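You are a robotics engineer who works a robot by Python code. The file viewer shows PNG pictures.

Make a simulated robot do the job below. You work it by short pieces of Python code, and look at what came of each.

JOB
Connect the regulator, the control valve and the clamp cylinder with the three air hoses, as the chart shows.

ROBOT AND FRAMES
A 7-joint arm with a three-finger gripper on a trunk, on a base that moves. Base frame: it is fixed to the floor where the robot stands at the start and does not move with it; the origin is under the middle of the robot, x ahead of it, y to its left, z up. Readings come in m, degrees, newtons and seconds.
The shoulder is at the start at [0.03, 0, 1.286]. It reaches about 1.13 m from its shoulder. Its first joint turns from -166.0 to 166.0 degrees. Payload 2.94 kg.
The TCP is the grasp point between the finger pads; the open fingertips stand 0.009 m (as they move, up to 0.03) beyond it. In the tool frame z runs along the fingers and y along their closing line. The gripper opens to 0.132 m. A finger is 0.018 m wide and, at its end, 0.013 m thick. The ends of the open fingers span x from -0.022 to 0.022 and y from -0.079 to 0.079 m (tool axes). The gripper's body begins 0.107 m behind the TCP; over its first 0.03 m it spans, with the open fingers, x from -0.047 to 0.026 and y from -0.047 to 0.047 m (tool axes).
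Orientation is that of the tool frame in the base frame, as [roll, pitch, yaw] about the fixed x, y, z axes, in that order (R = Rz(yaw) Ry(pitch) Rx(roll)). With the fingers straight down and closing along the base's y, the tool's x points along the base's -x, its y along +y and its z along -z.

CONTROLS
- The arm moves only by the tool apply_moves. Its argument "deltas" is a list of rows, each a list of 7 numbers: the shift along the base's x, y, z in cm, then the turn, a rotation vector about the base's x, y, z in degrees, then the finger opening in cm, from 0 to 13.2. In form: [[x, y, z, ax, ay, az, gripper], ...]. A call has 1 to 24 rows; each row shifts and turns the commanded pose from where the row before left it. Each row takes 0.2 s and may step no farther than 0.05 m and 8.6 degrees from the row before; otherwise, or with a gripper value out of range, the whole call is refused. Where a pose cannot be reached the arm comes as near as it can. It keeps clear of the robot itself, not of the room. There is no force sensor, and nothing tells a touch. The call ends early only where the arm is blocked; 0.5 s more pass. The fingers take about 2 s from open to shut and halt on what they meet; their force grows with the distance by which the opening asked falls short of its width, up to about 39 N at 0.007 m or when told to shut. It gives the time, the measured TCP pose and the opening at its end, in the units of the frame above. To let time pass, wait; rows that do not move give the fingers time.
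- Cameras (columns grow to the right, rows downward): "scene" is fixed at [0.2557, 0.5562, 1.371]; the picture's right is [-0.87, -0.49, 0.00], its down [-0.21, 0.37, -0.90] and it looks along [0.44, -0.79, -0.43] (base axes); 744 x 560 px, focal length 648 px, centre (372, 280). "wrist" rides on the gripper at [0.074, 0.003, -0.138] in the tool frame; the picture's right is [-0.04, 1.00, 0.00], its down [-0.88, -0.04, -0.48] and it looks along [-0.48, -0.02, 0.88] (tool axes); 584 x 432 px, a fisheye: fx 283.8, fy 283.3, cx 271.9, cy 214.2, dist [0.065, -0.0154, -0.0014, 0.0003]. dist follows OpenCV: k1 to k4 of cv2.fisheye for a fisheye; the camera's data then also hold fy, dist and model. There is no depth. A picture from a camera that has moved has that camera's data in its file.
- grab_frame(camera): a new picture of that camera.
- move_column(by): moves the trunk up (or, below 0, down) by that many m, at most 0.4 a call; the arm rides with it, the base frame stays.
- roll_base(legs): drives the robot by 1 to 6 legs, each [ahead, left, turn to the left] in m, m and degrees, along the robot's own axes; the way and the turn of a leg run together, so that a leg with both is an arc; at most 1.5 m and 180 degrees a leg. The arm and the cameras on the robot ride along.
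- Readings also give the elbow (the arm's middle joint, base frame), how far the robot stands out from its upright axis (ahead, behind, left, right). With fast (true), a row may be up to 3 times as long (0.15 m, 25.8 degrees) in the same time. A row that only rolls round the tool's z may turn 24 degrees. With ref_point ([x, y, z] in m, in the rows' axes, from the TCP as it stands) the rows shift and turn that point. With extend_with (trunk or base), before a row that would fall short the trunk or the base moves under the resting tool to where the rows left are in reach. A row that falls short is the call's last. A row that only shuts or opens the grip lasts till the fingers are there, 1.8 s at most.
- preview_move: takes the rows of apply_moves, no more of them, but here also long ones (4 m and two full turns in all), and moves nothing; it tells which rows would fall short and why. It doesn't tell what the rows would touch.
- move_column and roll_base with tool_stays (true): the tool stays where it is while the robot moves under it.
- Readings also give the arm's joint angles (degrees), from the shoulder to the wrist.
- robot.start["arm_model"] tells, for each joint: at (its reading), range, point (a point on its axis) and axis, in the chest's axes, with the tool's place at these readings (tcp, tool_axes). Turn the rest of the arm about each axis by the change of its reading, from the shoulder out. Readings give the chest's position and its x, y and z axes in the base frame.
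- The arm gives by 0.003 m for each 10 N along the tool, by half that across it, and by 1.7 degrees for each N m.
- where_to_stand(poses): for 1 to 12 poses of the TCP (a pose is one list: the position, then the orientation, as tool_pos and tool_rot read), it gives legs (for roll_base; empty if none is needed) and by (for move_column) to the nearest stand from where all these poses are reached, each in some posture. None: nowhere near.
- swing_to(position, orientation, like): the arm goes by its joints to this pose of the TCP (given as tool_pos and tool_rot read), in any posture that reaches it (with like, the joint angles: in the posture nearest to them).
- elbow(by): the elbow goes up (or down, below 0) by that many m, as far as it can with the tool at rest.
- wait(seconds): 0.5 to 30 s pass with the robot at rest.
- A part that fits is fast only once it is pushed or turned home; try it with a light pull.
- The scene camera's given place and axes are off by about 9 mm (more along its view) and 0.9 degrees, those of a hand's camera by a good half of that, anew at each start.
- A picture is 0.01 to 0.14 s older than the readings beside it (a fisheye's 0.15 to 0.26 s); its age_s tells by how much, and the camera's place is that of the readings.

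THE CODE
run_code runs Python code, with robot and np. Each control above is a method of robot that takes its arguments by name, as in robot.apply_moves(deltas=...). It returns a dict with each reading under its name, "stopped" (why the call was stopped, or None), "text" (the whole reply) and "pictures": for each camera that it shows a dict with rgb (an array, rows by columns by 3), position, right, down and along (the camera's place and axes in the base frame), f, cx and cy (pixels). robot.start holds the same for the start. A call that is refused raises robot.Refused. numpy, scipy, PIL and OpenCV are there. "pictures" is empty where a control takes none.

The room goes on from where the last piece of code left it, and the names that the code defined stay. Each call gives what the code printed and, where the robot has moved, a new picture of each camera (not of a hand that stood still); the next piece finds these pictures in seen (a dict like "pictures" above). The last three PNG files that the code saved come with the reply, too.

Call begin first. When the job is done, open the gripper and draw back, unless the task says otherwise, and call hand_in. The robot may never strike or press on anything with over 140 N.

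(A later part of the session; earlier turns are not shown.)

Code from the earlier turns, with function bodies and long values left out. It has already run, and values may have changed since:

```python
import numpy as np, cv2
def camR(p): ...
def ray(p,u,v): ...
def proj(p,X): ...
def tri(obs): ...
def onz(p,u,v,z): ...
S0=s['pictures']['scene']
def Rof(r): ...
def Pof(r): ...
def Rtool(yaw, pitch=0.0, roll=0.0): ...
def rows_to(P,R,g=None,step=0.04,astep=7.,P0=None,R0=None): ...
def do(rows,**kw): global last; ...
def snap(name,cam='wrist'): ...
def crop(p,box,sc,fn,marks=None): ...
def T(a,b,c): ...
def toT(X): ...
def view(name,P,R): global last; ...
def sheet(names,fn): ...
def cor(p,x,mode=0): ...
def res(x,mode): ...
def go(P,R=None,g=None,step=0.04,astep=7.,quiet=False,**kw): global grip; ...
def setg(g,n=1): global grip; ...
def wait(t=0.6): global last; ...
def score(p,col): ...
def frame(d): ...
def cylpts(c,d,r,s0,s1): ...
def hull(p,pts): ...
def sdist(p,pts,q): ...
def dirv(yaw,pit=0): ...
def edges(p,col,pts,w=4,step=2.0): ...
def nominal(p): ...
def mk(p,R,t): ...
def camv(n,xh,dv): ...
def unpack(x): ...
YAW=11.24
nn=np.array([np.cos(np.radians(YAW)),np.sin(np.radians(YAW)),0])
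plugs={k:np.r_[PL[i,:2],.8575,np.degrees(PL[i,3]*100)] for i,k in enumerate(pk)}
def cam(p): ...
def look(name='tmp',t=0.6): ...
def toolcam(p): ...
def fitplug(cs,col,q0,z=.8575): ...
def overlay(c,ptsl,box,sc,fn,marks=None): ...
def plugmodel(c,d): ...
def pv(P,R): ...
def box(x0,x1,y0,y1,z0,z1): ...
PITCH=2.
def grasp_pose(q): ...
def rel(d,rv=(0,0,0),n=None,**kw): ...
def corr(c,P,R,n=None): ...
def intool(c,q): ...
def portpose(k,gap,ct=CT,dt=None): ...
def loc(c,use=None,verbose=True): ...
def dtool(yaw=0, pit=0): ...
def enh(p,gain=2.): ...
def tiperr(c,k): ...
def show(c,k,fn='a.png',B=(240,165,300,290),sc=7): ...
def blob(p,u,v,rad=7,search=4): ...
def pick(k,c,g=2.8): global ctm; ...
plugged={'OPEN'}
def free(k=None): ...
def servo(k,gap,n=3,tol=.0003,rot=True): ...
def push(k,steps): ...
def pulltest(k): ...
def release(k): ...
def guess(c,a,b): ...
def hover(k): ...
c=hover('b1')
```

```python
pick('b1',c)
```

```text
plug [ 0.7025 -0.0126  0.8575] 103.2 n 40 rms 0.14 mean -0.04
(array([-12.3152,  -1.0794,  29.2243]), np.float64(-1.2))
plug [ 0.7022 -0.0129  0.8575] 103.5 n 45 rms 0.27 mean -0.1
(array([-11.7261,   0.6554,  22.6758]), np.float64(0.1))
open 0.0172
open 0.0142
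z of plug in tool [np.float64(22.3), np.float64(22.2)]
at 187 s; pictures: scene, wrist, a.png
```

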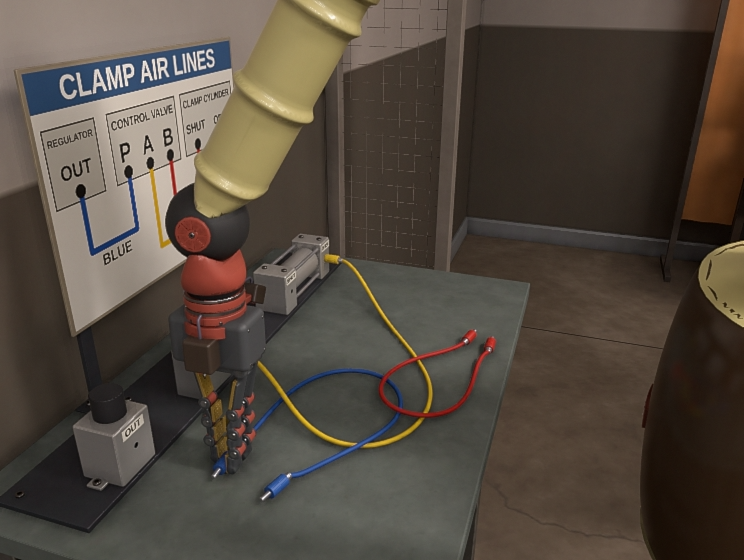

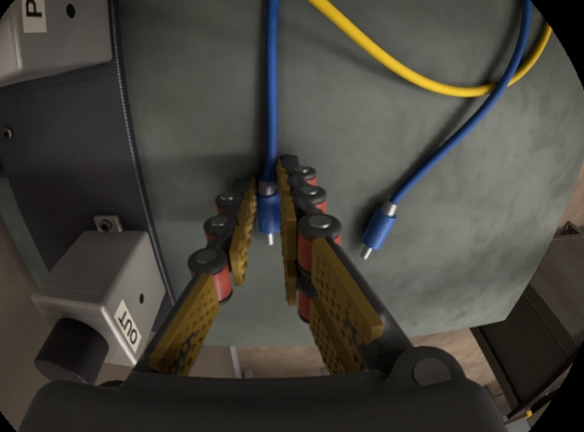

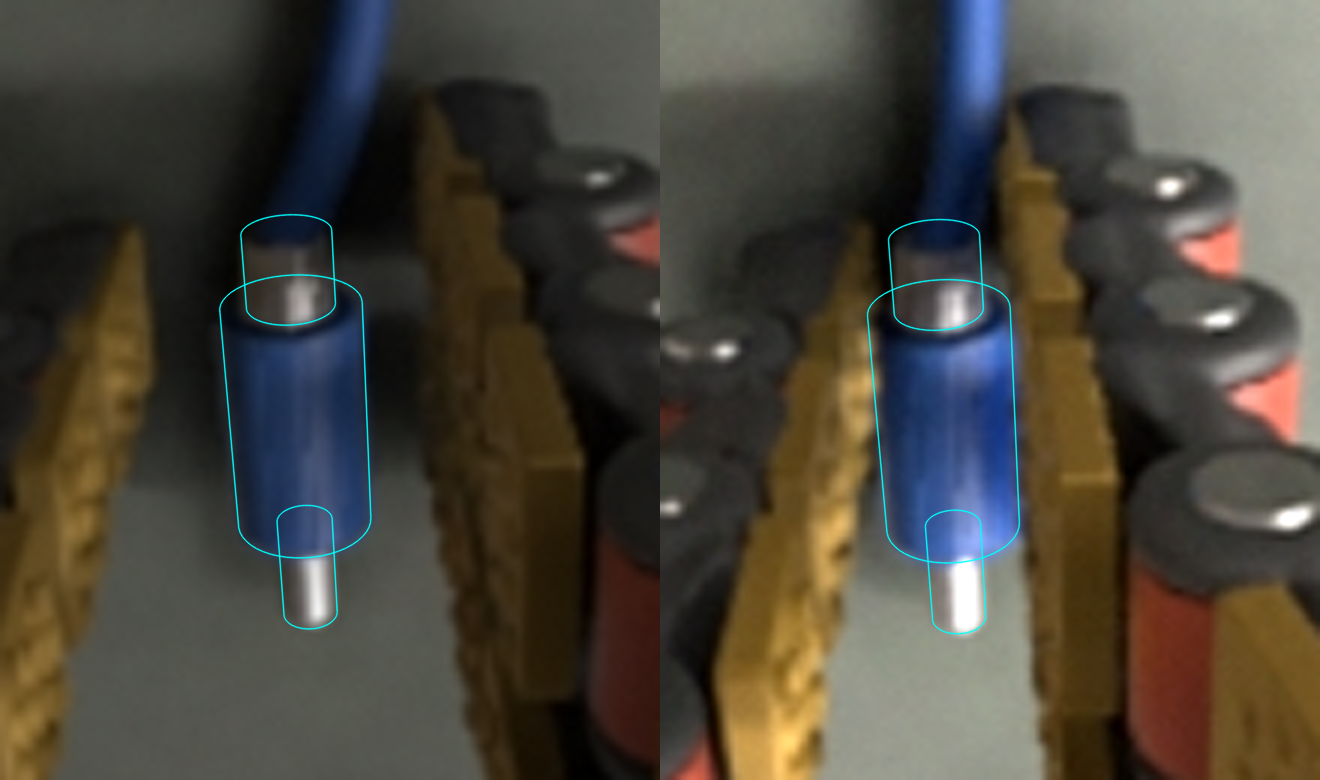

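```python
rel([0,0,.04],n=4)
go(T(0.69,-0.055,0.918),Rtool(50,PITCH),step=.015,astep=5)
go(T(0.71,-0.105,0.918),Rtool(15,PITCH),step=.015,astep=5)
P,R=portpose('P',.02)
go(P,R,step=.01,astep=5)
c=servo('P',.015,1);show(c,'P');
```

```text
at T [ 0.6888 -0.0557  0.9216] err mm [-1.2 -0.7  3.6] rot err [ 0.3 -0.5 -0.3] open 0.0142 t 191.2
at T [ 0.7121 -0.1047  0.9163] err mm [ 2.1  0.3 -1.7] rot err [0.  0.  0.2] open 0.0142 t 193.0
at T [ 0.7278 -0.1335  0.9159] err mm [-0.3  0.8 -0.5] rot err [-0.1  0.4  0.2] open 0.0142 t 194.1
loc ['OUT', 'P', 'B'] [-0.6  0.3  0. ] [-0.05 -0.    0.11 -0.03 -0.09  0.02]
tip-port mm (n,l,z) [-21.4   0.5  -0. ] axis yaw,pitch [ 0.2 -0.3] roll -0.1 open 0.0142
loc ['OUT', 'P', 'B'] [-0.3  0.6 -0.4] [-0.07 -0.02  0.13 -0.01 -0.09  0.02]
tip-port mm (n,l,z) [-15.6  -0.1  -0.2] axis yaw,pitch [-0.3  0.1] roll 0.1 open 0.0142
at 196 s; pictures: scene, wrist, a.png
```

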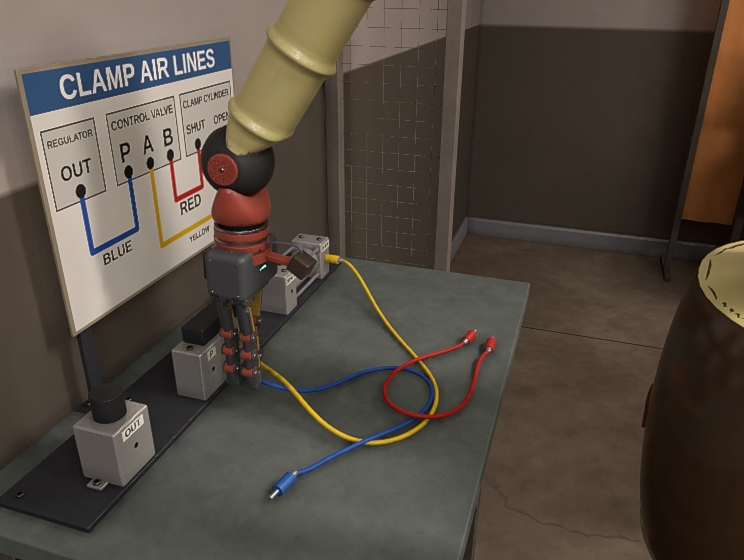

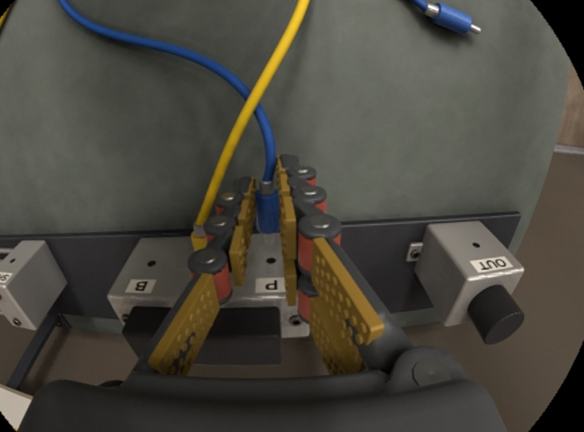

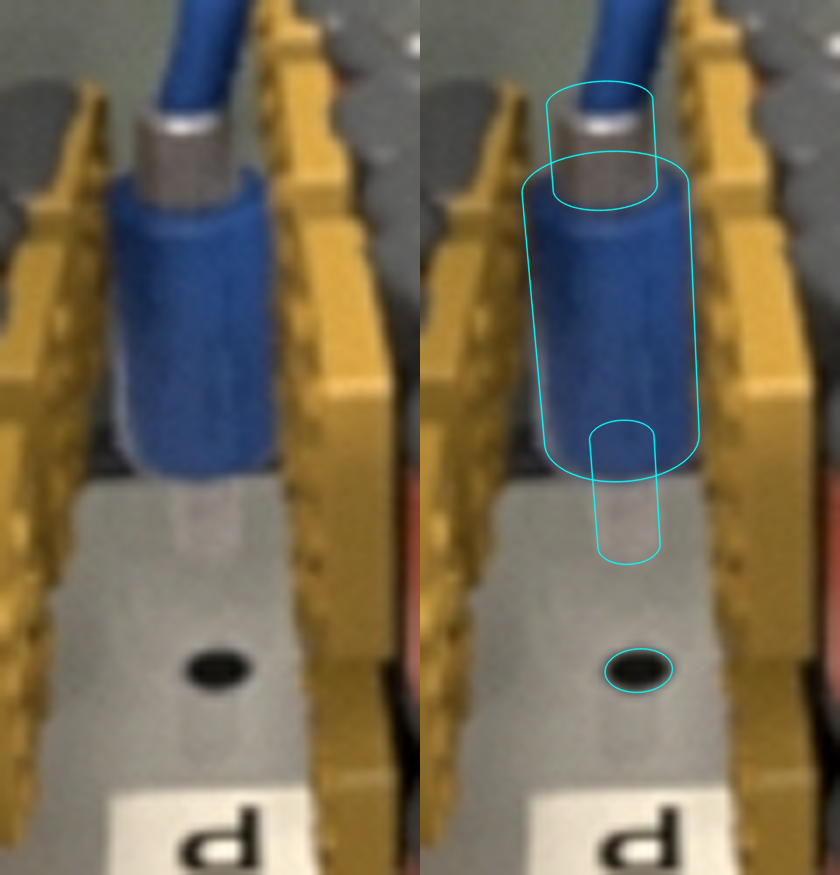

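```python
c=servo('P',.0065,4,tol=.00035)
push('P',[.004,.004,.003])
```

```text
loc ['OUT', 'P', 'B'] [-0.3  0.7 -0.4] [-0.07 -0.02  0.14  0.01 -0.09  0.  ]
tip-port mm (n,l,z) [-15.5  -0.   -0.3] axis yaw,pitch [-0.3  0.1] roll 0.1 open 0.0142
loc ['OUT', 'P', 'B'] [0.  0.5 0.4] [-0.03  0.04  0.09  0.02 -0.07 -0.05]
tip-port mm (n,l,z) [-6.3 -0.7  0.9] axis yaw,pitch [-0.3  0.1] roll 0.0 open 0.0142
loc ['OUT', 'P', 'B'] [-0.2 -0.   0.3] [-0.04 -0.01  0.08  0.03 -0.07 -0.02]
tip-port mm (n,l,z) [-5.6  0.3 -0.4] axis yaw,pitch [0.2 0.1] roll -0.0 open 0.0142
loc ['OUT', 'P', 'B'] [-1.  -0.2  0.6] [ 0.   -0.03  0.04  0.04 -0.05 -0.03]
tip-port mm (n,l,z) [-7.2 -0.3 -0.5] axis yaw,pitch [0.2 0.1] roll -0.0 open 0.0142
loc ['OUT', 'P', 'B'] [-0.   0.3 -0.1] [-0.06 -0.01  0.12  0.05 -0.09 -0.04]
tip-port mm (n,l,z) [-6.6  0.6 -0.4] axis yaw,pitch [0.2 0.1] roll -0.0 open 0.0142
step 0.004 tip-port mm (n,l,z) [-3.1  1.2 -0.2] axis yaw,pitch [0.2 0.1] roll -0.0 open 0.0142
step 0.004 tip-port mm (n,l,z) [1.7 0.1 0.2] axis yaw,pitch [ 0.3 -0.1] roll 0.1 open 0.0142
step 0.003 tip-port mm (n,l,z) [3.4 0.2 0.2] axis yaw,pitch [ 0.3 -0.2] roll 0.0 open 0.0142
at 207 s; pictures: scene, wrist, a.png
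```

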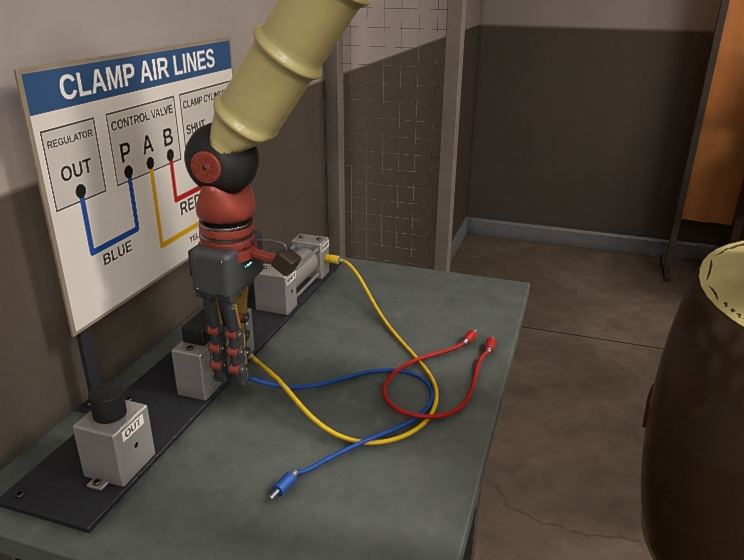

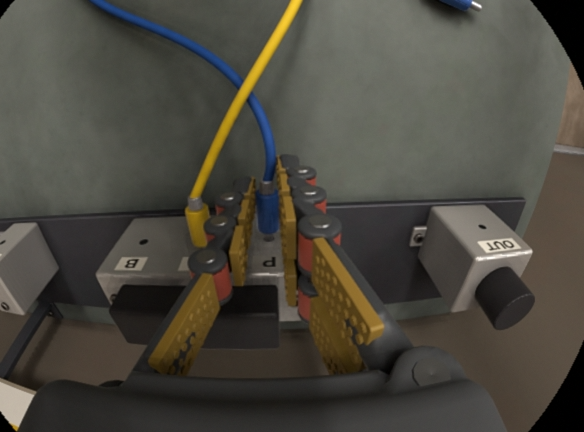

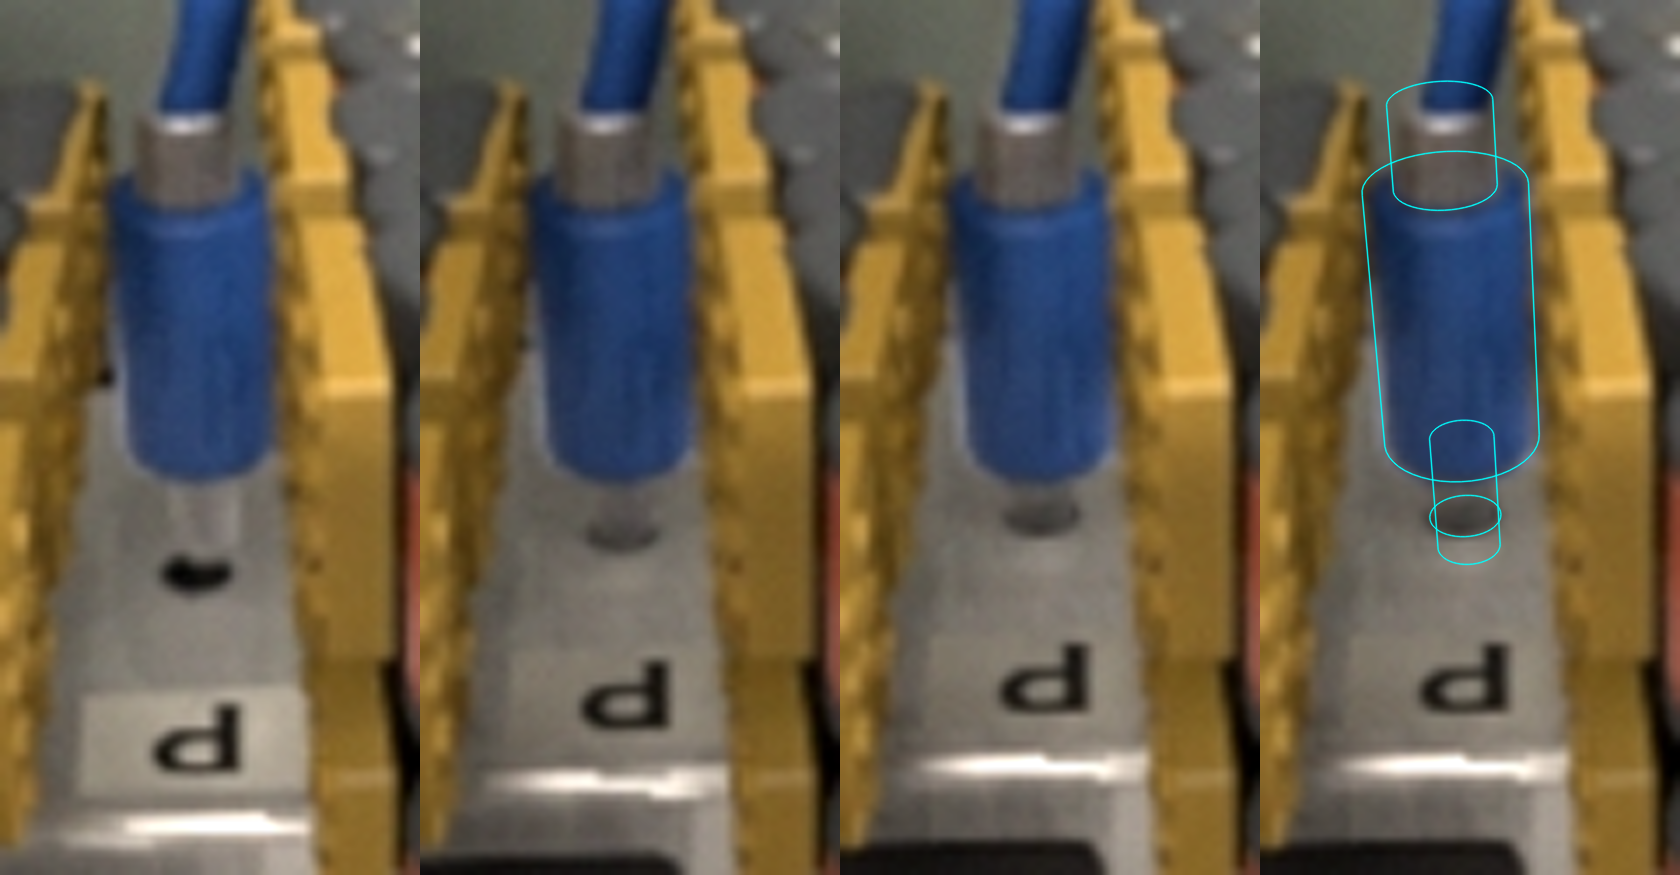

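```python
push('P',[.003,.003,.002,.002,.002,.002])
```

```text
step 0.003 tip-port mm (n,l,z) [6.  0.1 0.3] axis yaw,pitch [ 0.4 -0.2] roll 0.1 open 0.0142
step 0.003 tip-port mm (n,l,z) [6.9 0.2 0.3] axis yaw,pitch [ 0.2 -0.4] roll 0.0 open 0.0142
step 0.002 tip-port mm (n,l,z) [8.  0.2 0.3] axis yaw,pitch [ 0.3 -0.6] roll 0.0 open 0.0142
step 0.002 tip-port mm (n,l,z) [11.8  0.1  0.3] axis yaw,pitch [ 0.3 -0.4] roll 0.1 open 0.0142
step 0.002 tip-port mm (n,l,z) [12.3  0.1  0.2] axis yaw,pitch [ 0.3 -0.5] roll 0.1 open 0.0142
step 0.002 tip-port mm (n,l,z) [12.4  0.2 -0. ] axis yaw,pitch [ 0.4 -0.9] roll 0.1 open 0.0142
at 218 s; pictures: scene, wrist, a.png
```

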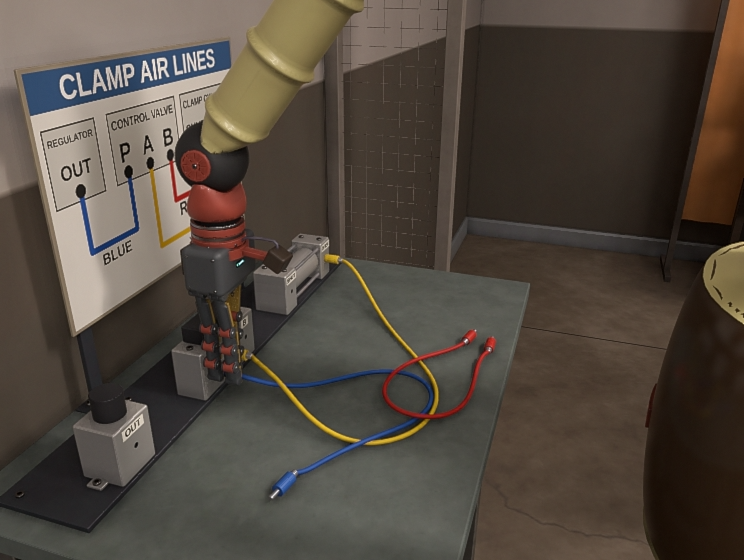

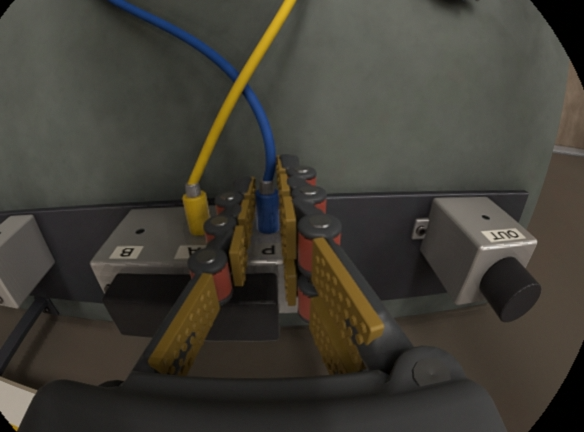

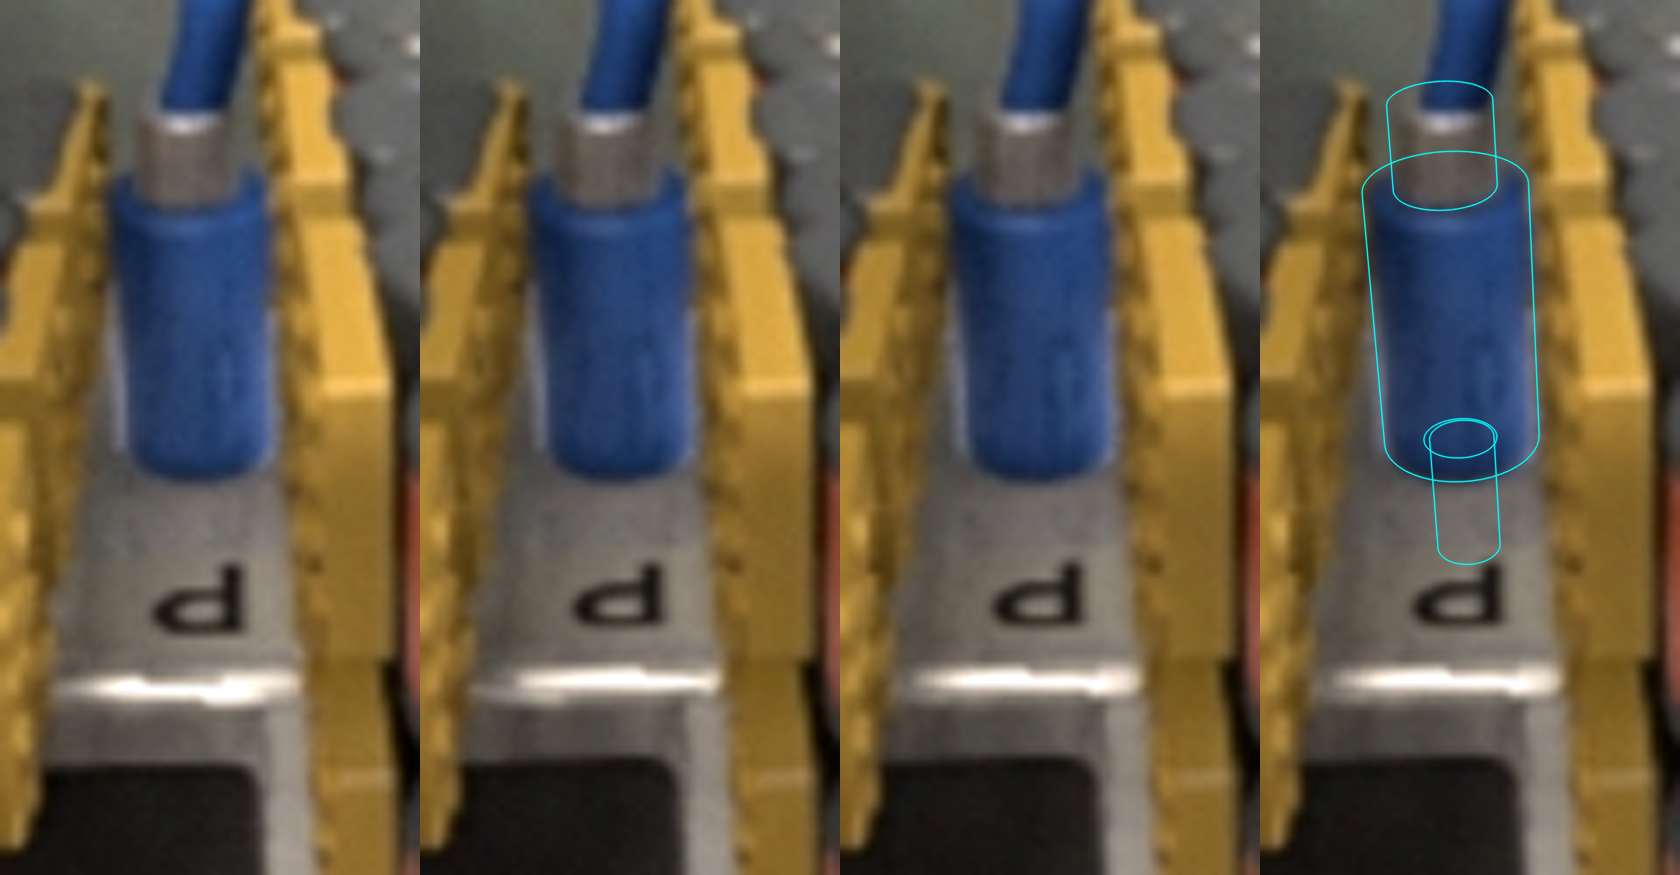

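```python
pulltest('P');release('P')
go(T(.66,-.05,0.98),Rtool(45,PITCH))
c=look('h');plugs['b2']=guess(dict(S0,rgb=None),(291,478),(278,490));print(toT(plugs['b2'][:3]),plugs['b2'][3])
crop(c,(0,0,584,432),2,'c.png',[proj(c,plugs['b2'][:3])]);
```

```text
step -0.0055 tip-port mm (n,l,z) [12.3  0.2  0. ] axis yaw,pitch [ 0.4 -0.5] roll 0.1 open 0.0142
step -0.0035 tip-port mm (n,l,z) [12.3  0.1  0.1] axis yaw,pitch [0.4 0.1] roll 0.1 open 0.0142
open 0.0259
at T [ 0.6609 -0.0495  0.9782] err mm [ 0.9  0.5 -1.8] rot err [ 0.2 -0.5 -0. ] open 0.0259 t 227.0
[ 0.6217 -0.0032  0.8575] 86.06153287089286
at 228 s; pictures: scene, wrist, a.png, b.png, c.png
```

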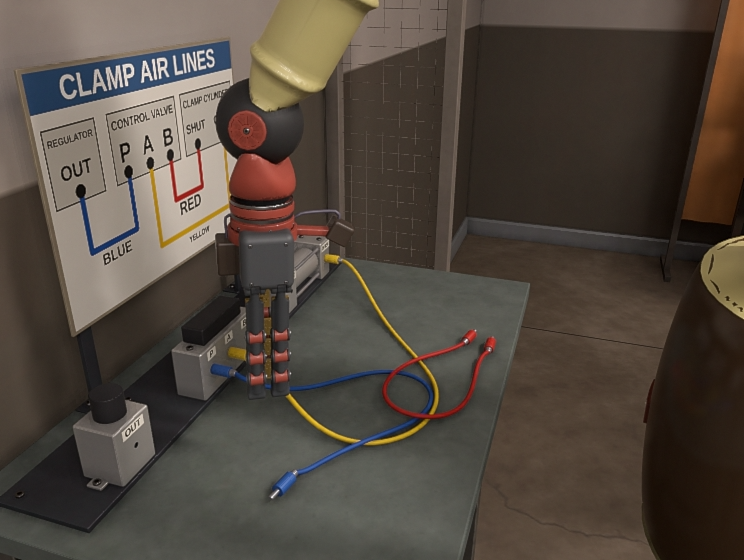

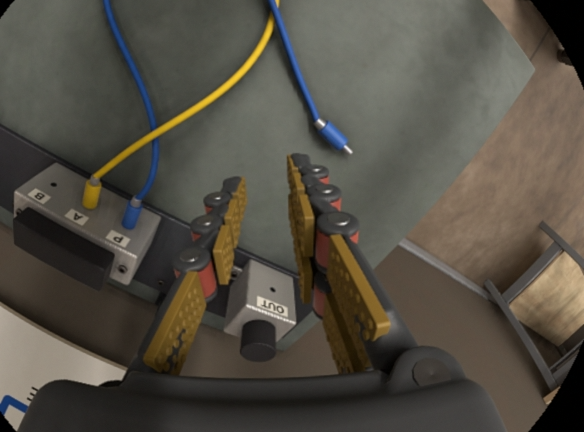

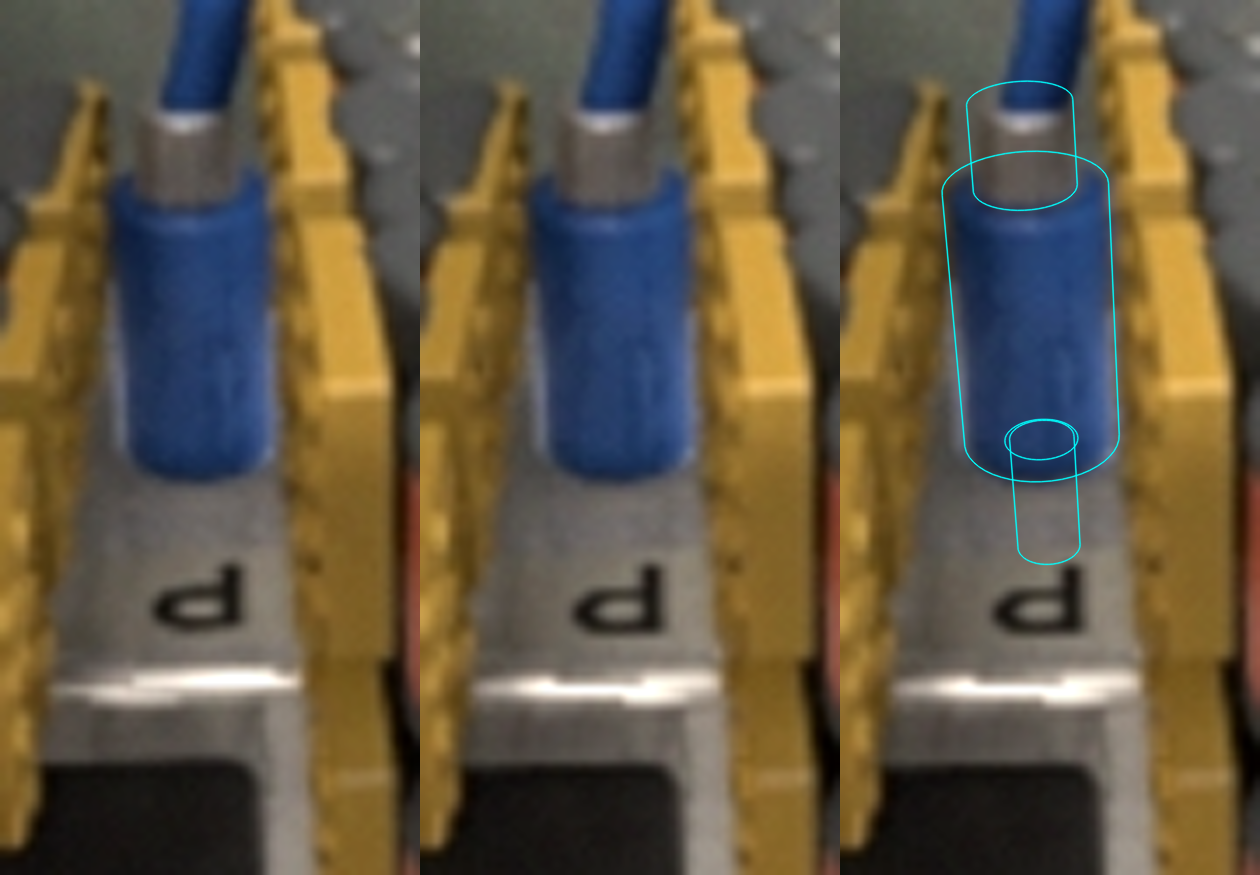

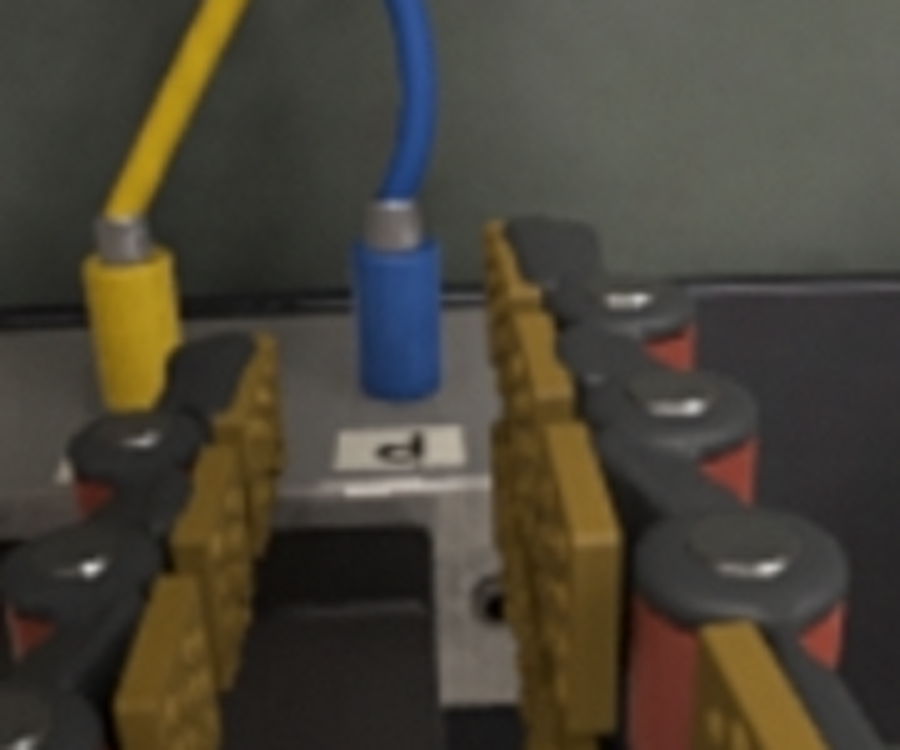

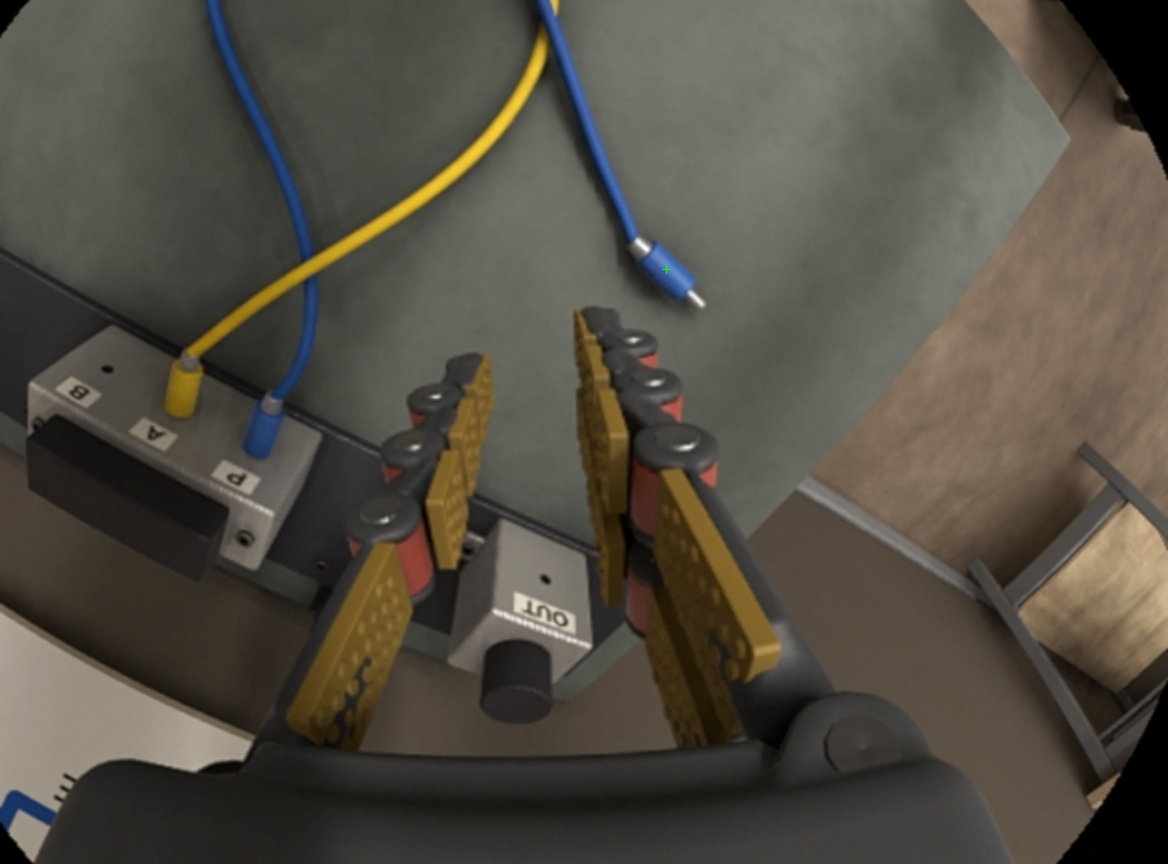

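```python
plugs['b2']=fitplug([c],'b',plugs['b2']);c=hover('b2');pick('b2',c)
```

```text
plug [ 0.622  -0.0035  0.8575] 91.9 n 49 rms 0.7 mean -0.53
every row is in reach
at T [ 0.6196 -0.0155  0.9297] err mm [-0.4  0.6  0.4] rot err [-0.6  0.2  0.1] open 0.0279 t 229.3
plug [ 0.6219 -0.0019  0.8575] 91.7 n 54 rms 0.83 mean -0.65
plug [ 0.6214 -0.0019  0.8575] 91.0 n 41 rms 0.38 mean -0.15
(array([-11.2292,  -0.5757,  29.431 ]), np.float64(-0.8))
plug [ 0.6214 -0.0029  0.8575] 90.7 n 46 rms 0.33 mean -0.17
(array([-12.1397,  -0.5227,  23.1829]), np.float64(-0.3))
open 0.017
open 0.0144
z of plug in tool [np.float64(22.8), np.float64(21.6)]
at 236 s; pictures: scene, wrist, b.png, a.png
```

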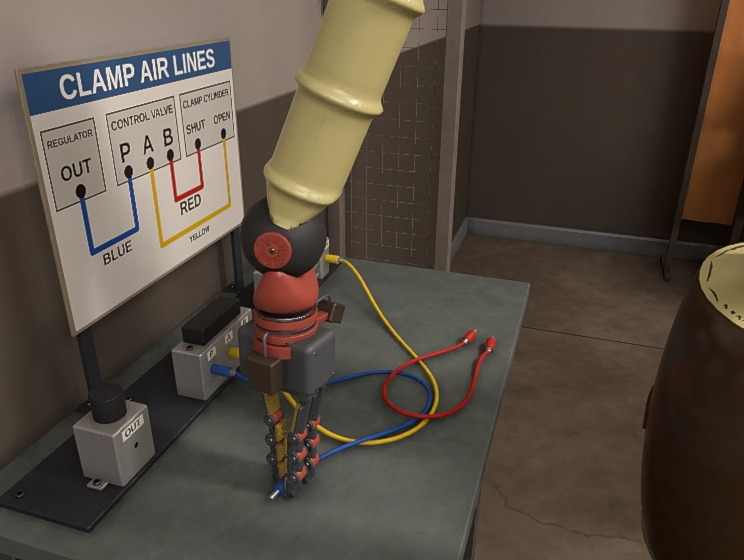

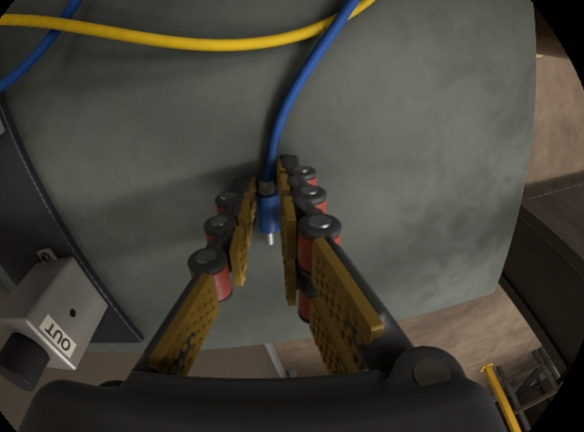

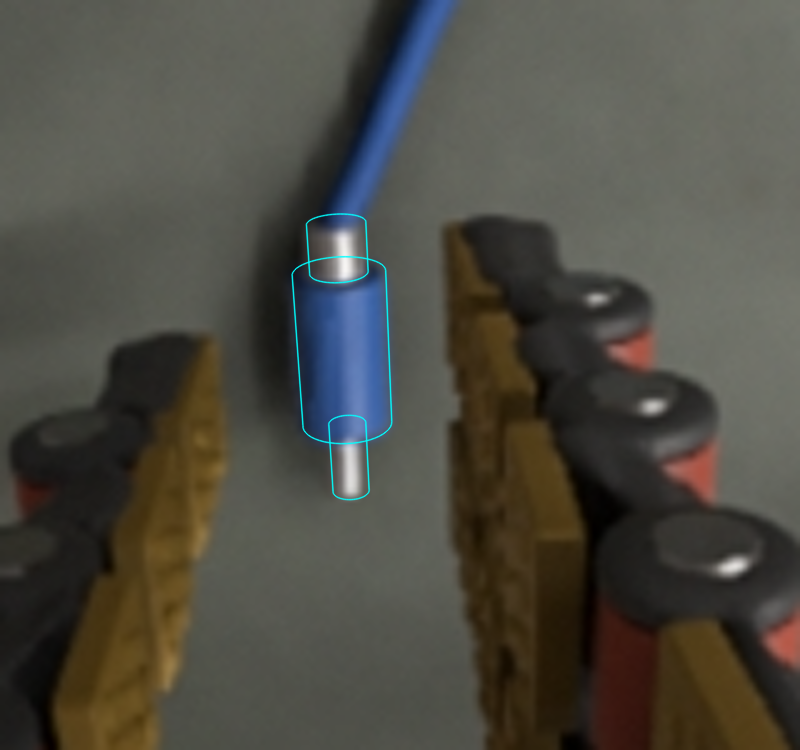

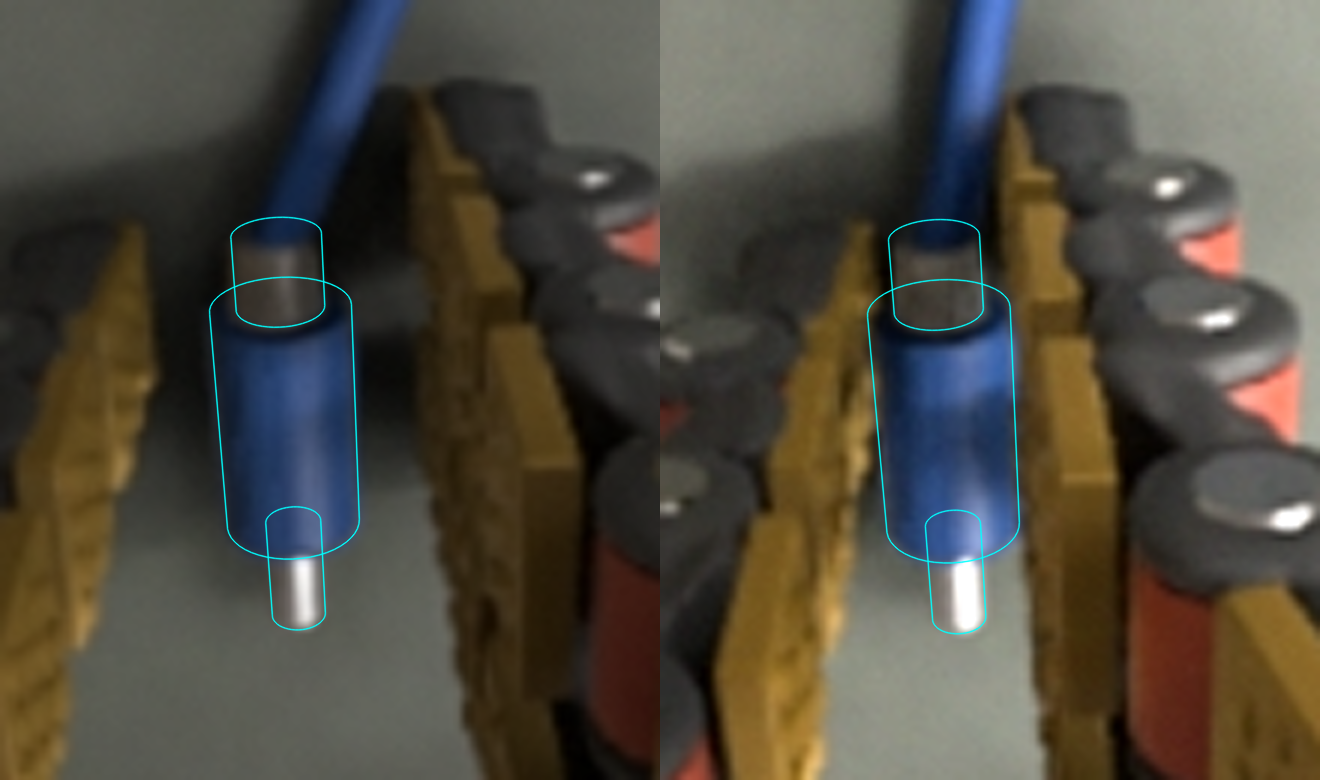

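```python
rel([0,0,.04],n=4)
P,R=portpose('OUT',.02);pv(P,R)
go(P,R,step=.012,astep=5)
c=servo('OUT',.015,1);show(c,'OUT');
```

```text
every row is in reach
at T [0.7267 0.0308 0.9165] err mm [-1.4 -0.1  0.2] rot err [-0.1  0.1  0.3] open 0.0144 t 240.8
loc ['OUT'] [-0.5 -0.3 -0.5] [-0.01 -0.01]
tip-port mm (n,l,z) [-21.1  -0.9   0.2] axis yaw,pitch [-0.2 -0. ] roll -0.2 open 0.0144
loc ['OUT'] [-0.1  0.2 -0.1] [ 0. -0.]
tip-port mm (n,l,z) [-15.   -0.6   0.9] axis yaw,pitch [-0.3 -0. ] roll -0.2 open 0.0144
at 243 s; pictures: scene, wrist, a.png
```

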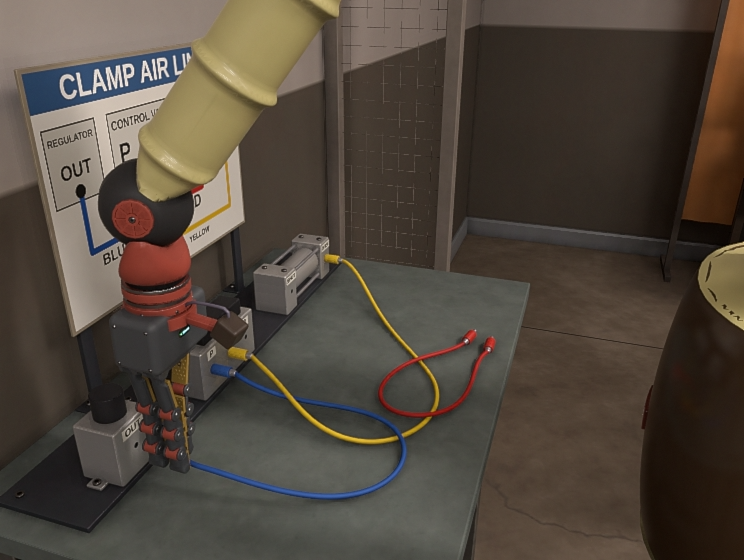

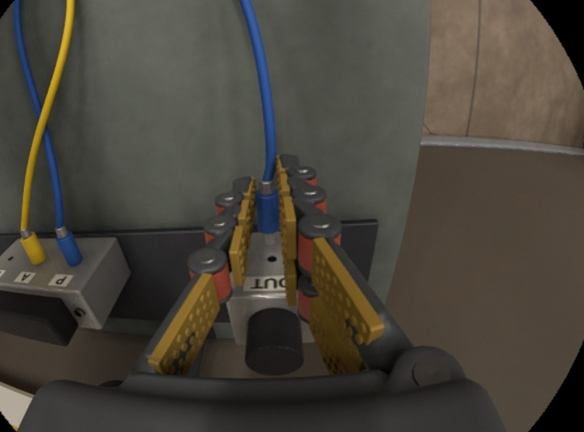

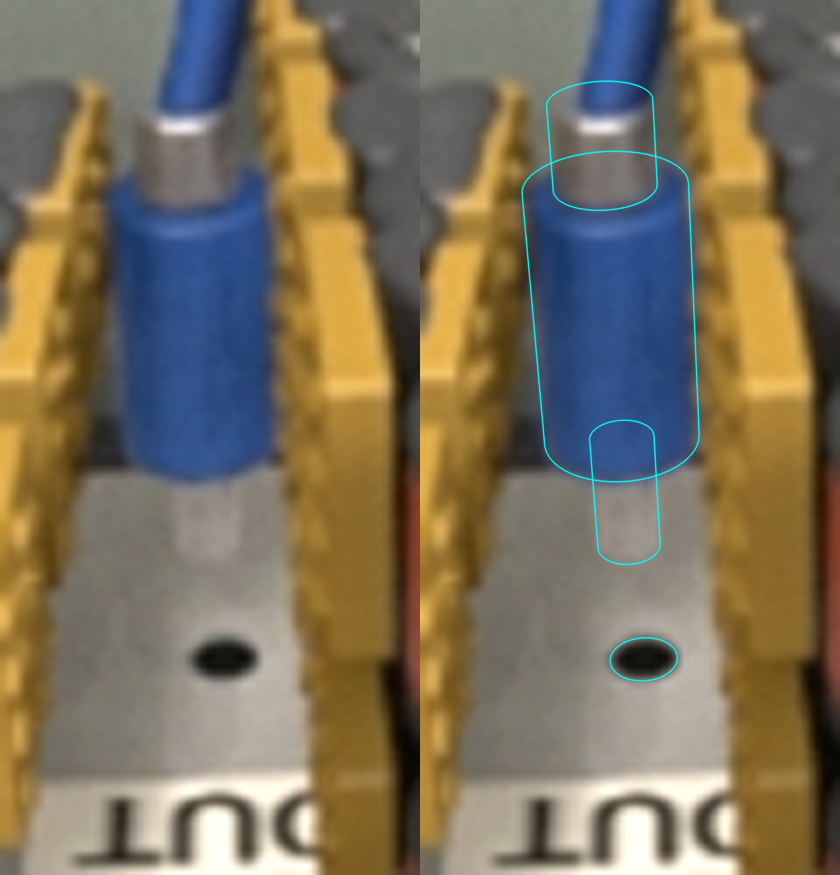

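```python
c=servo('OUT',.0065,4,tol=.0004)
push('OUT',[.004,.004,.003])
```

```text
loc ['OUT'] [-0.1  0.2 -0.1] [ 0. -0.]
tip-port mm (n,l,z) [-15.   -0.6   1. ] axis yaw,pitch [-0.3 -0. ] roll -0.2 open 0.0144
loc ['OUT'] [-0.1  0.1 -0.1] [ 0. -0.]
tip-port mm (n,l,z) [-7.5  0.5  0.4] axis yaw,pitch [-0.3 -0. ] roll -0.2 open 0.0144
loc ['OUT'] [-0.5  0.1 -0.4] [ 0.   -0.01]
tip-port mm (n,l,z) [-6.1 -0.5 -0. ] axis yaw,pitch [-0.2 -0. ] roll -0.2 open 0.0144
loc ['OUT'] [ 0.1 -0.1  0. ] [-0.  0.]
tip-port mm (n,l,z) [-5.3  0.1  0.5] axis yaw,pitch [-0.2  0. ] roll -0.2 open 0.0144
loc ['OUT'] [0.5 0.1 0.3] [0.   0.01]
tip-port mm (n,l,z) [-7.2 -0.8  0.3] axis yaw,pitch [-0.2 -0. ] roll -0.2 open 0.0144
step 0.004 tip-port mm (n,l,z) [-2.5 -1.3 -1.8] axis yaw,pitch [-0.2  0. ] roll -0.2 open 0.0144
step 0.004 tip-port mm (n,l,z) [-0.1 -0.7 -1.9] axis yaw,pitch [-0.3 -0.3] roll -0.3 open 0.0144
step 0.003 tip-port mm (n,l,z) [-0.2 -0.5 -1.8] axis yaw,pitch [-0.2 -0.6] roll -0.2 open 0.0144
at 253 s; pictures: scene, wrist, a.png
```

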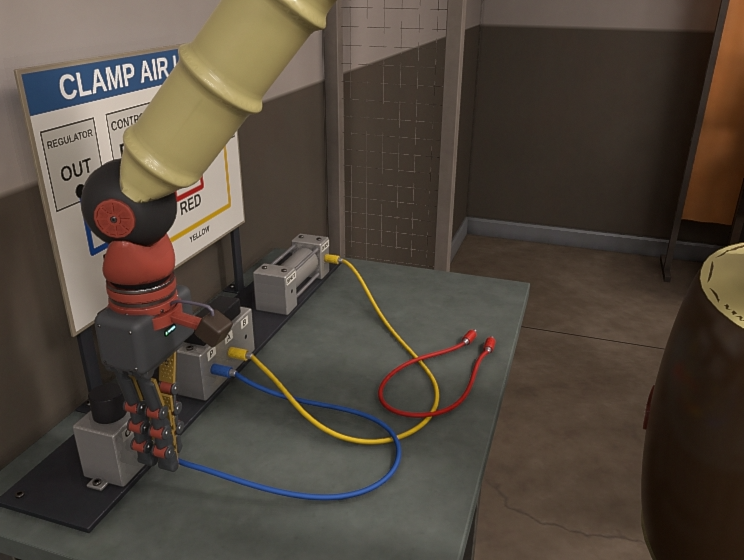

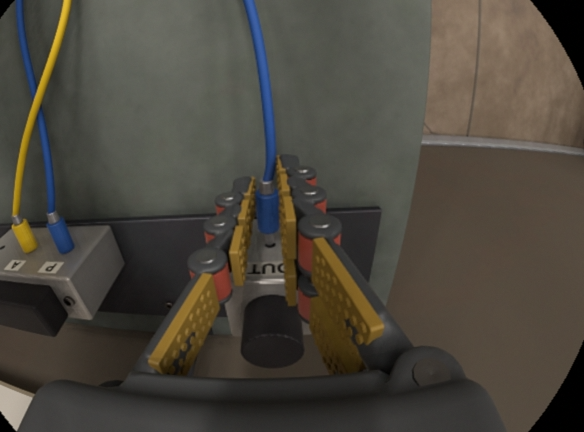

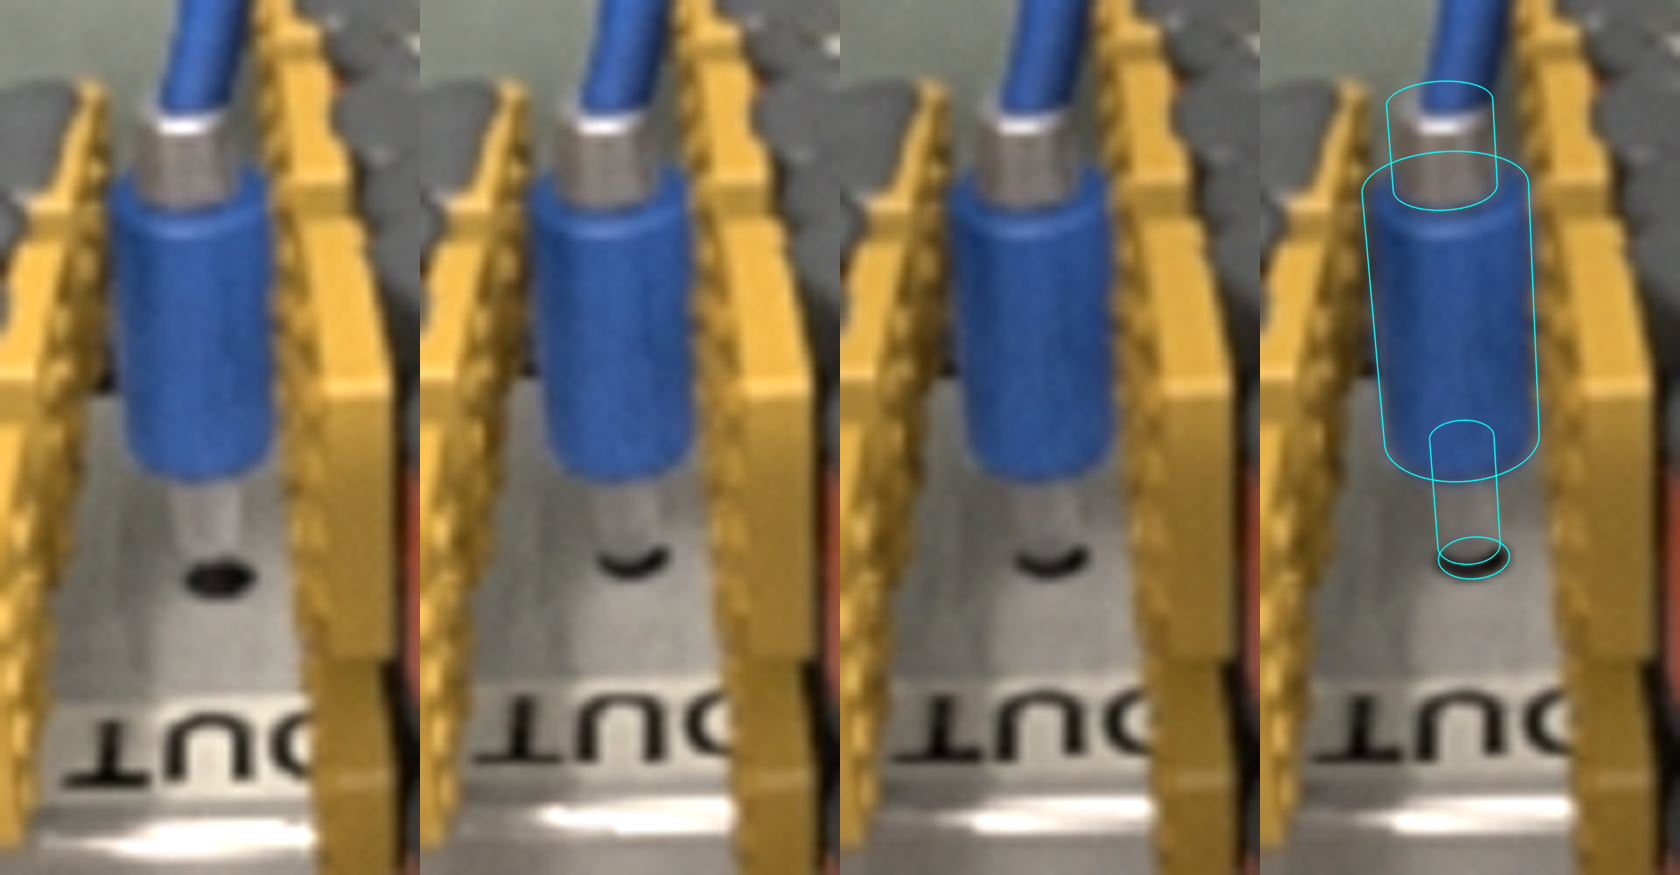

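```python
rel(T(-.009,.0006,.0015),n=3)
c=loc(look('s'),use=['OUT']);e,d=tiperr(c,'OUT');show(c,'OUT');
```

```text
loc ['OUT'] [-0.1  1.1 -0.1] [ 0.02 -0.  ]
tip-port mm (n,l,z) [-4.9  0.7  1.6] axis yaw,pitch [-0.2 -0. ] roll -0.2 open 0.0144
at 255 s; pictures: scene, wrist, a.png
```

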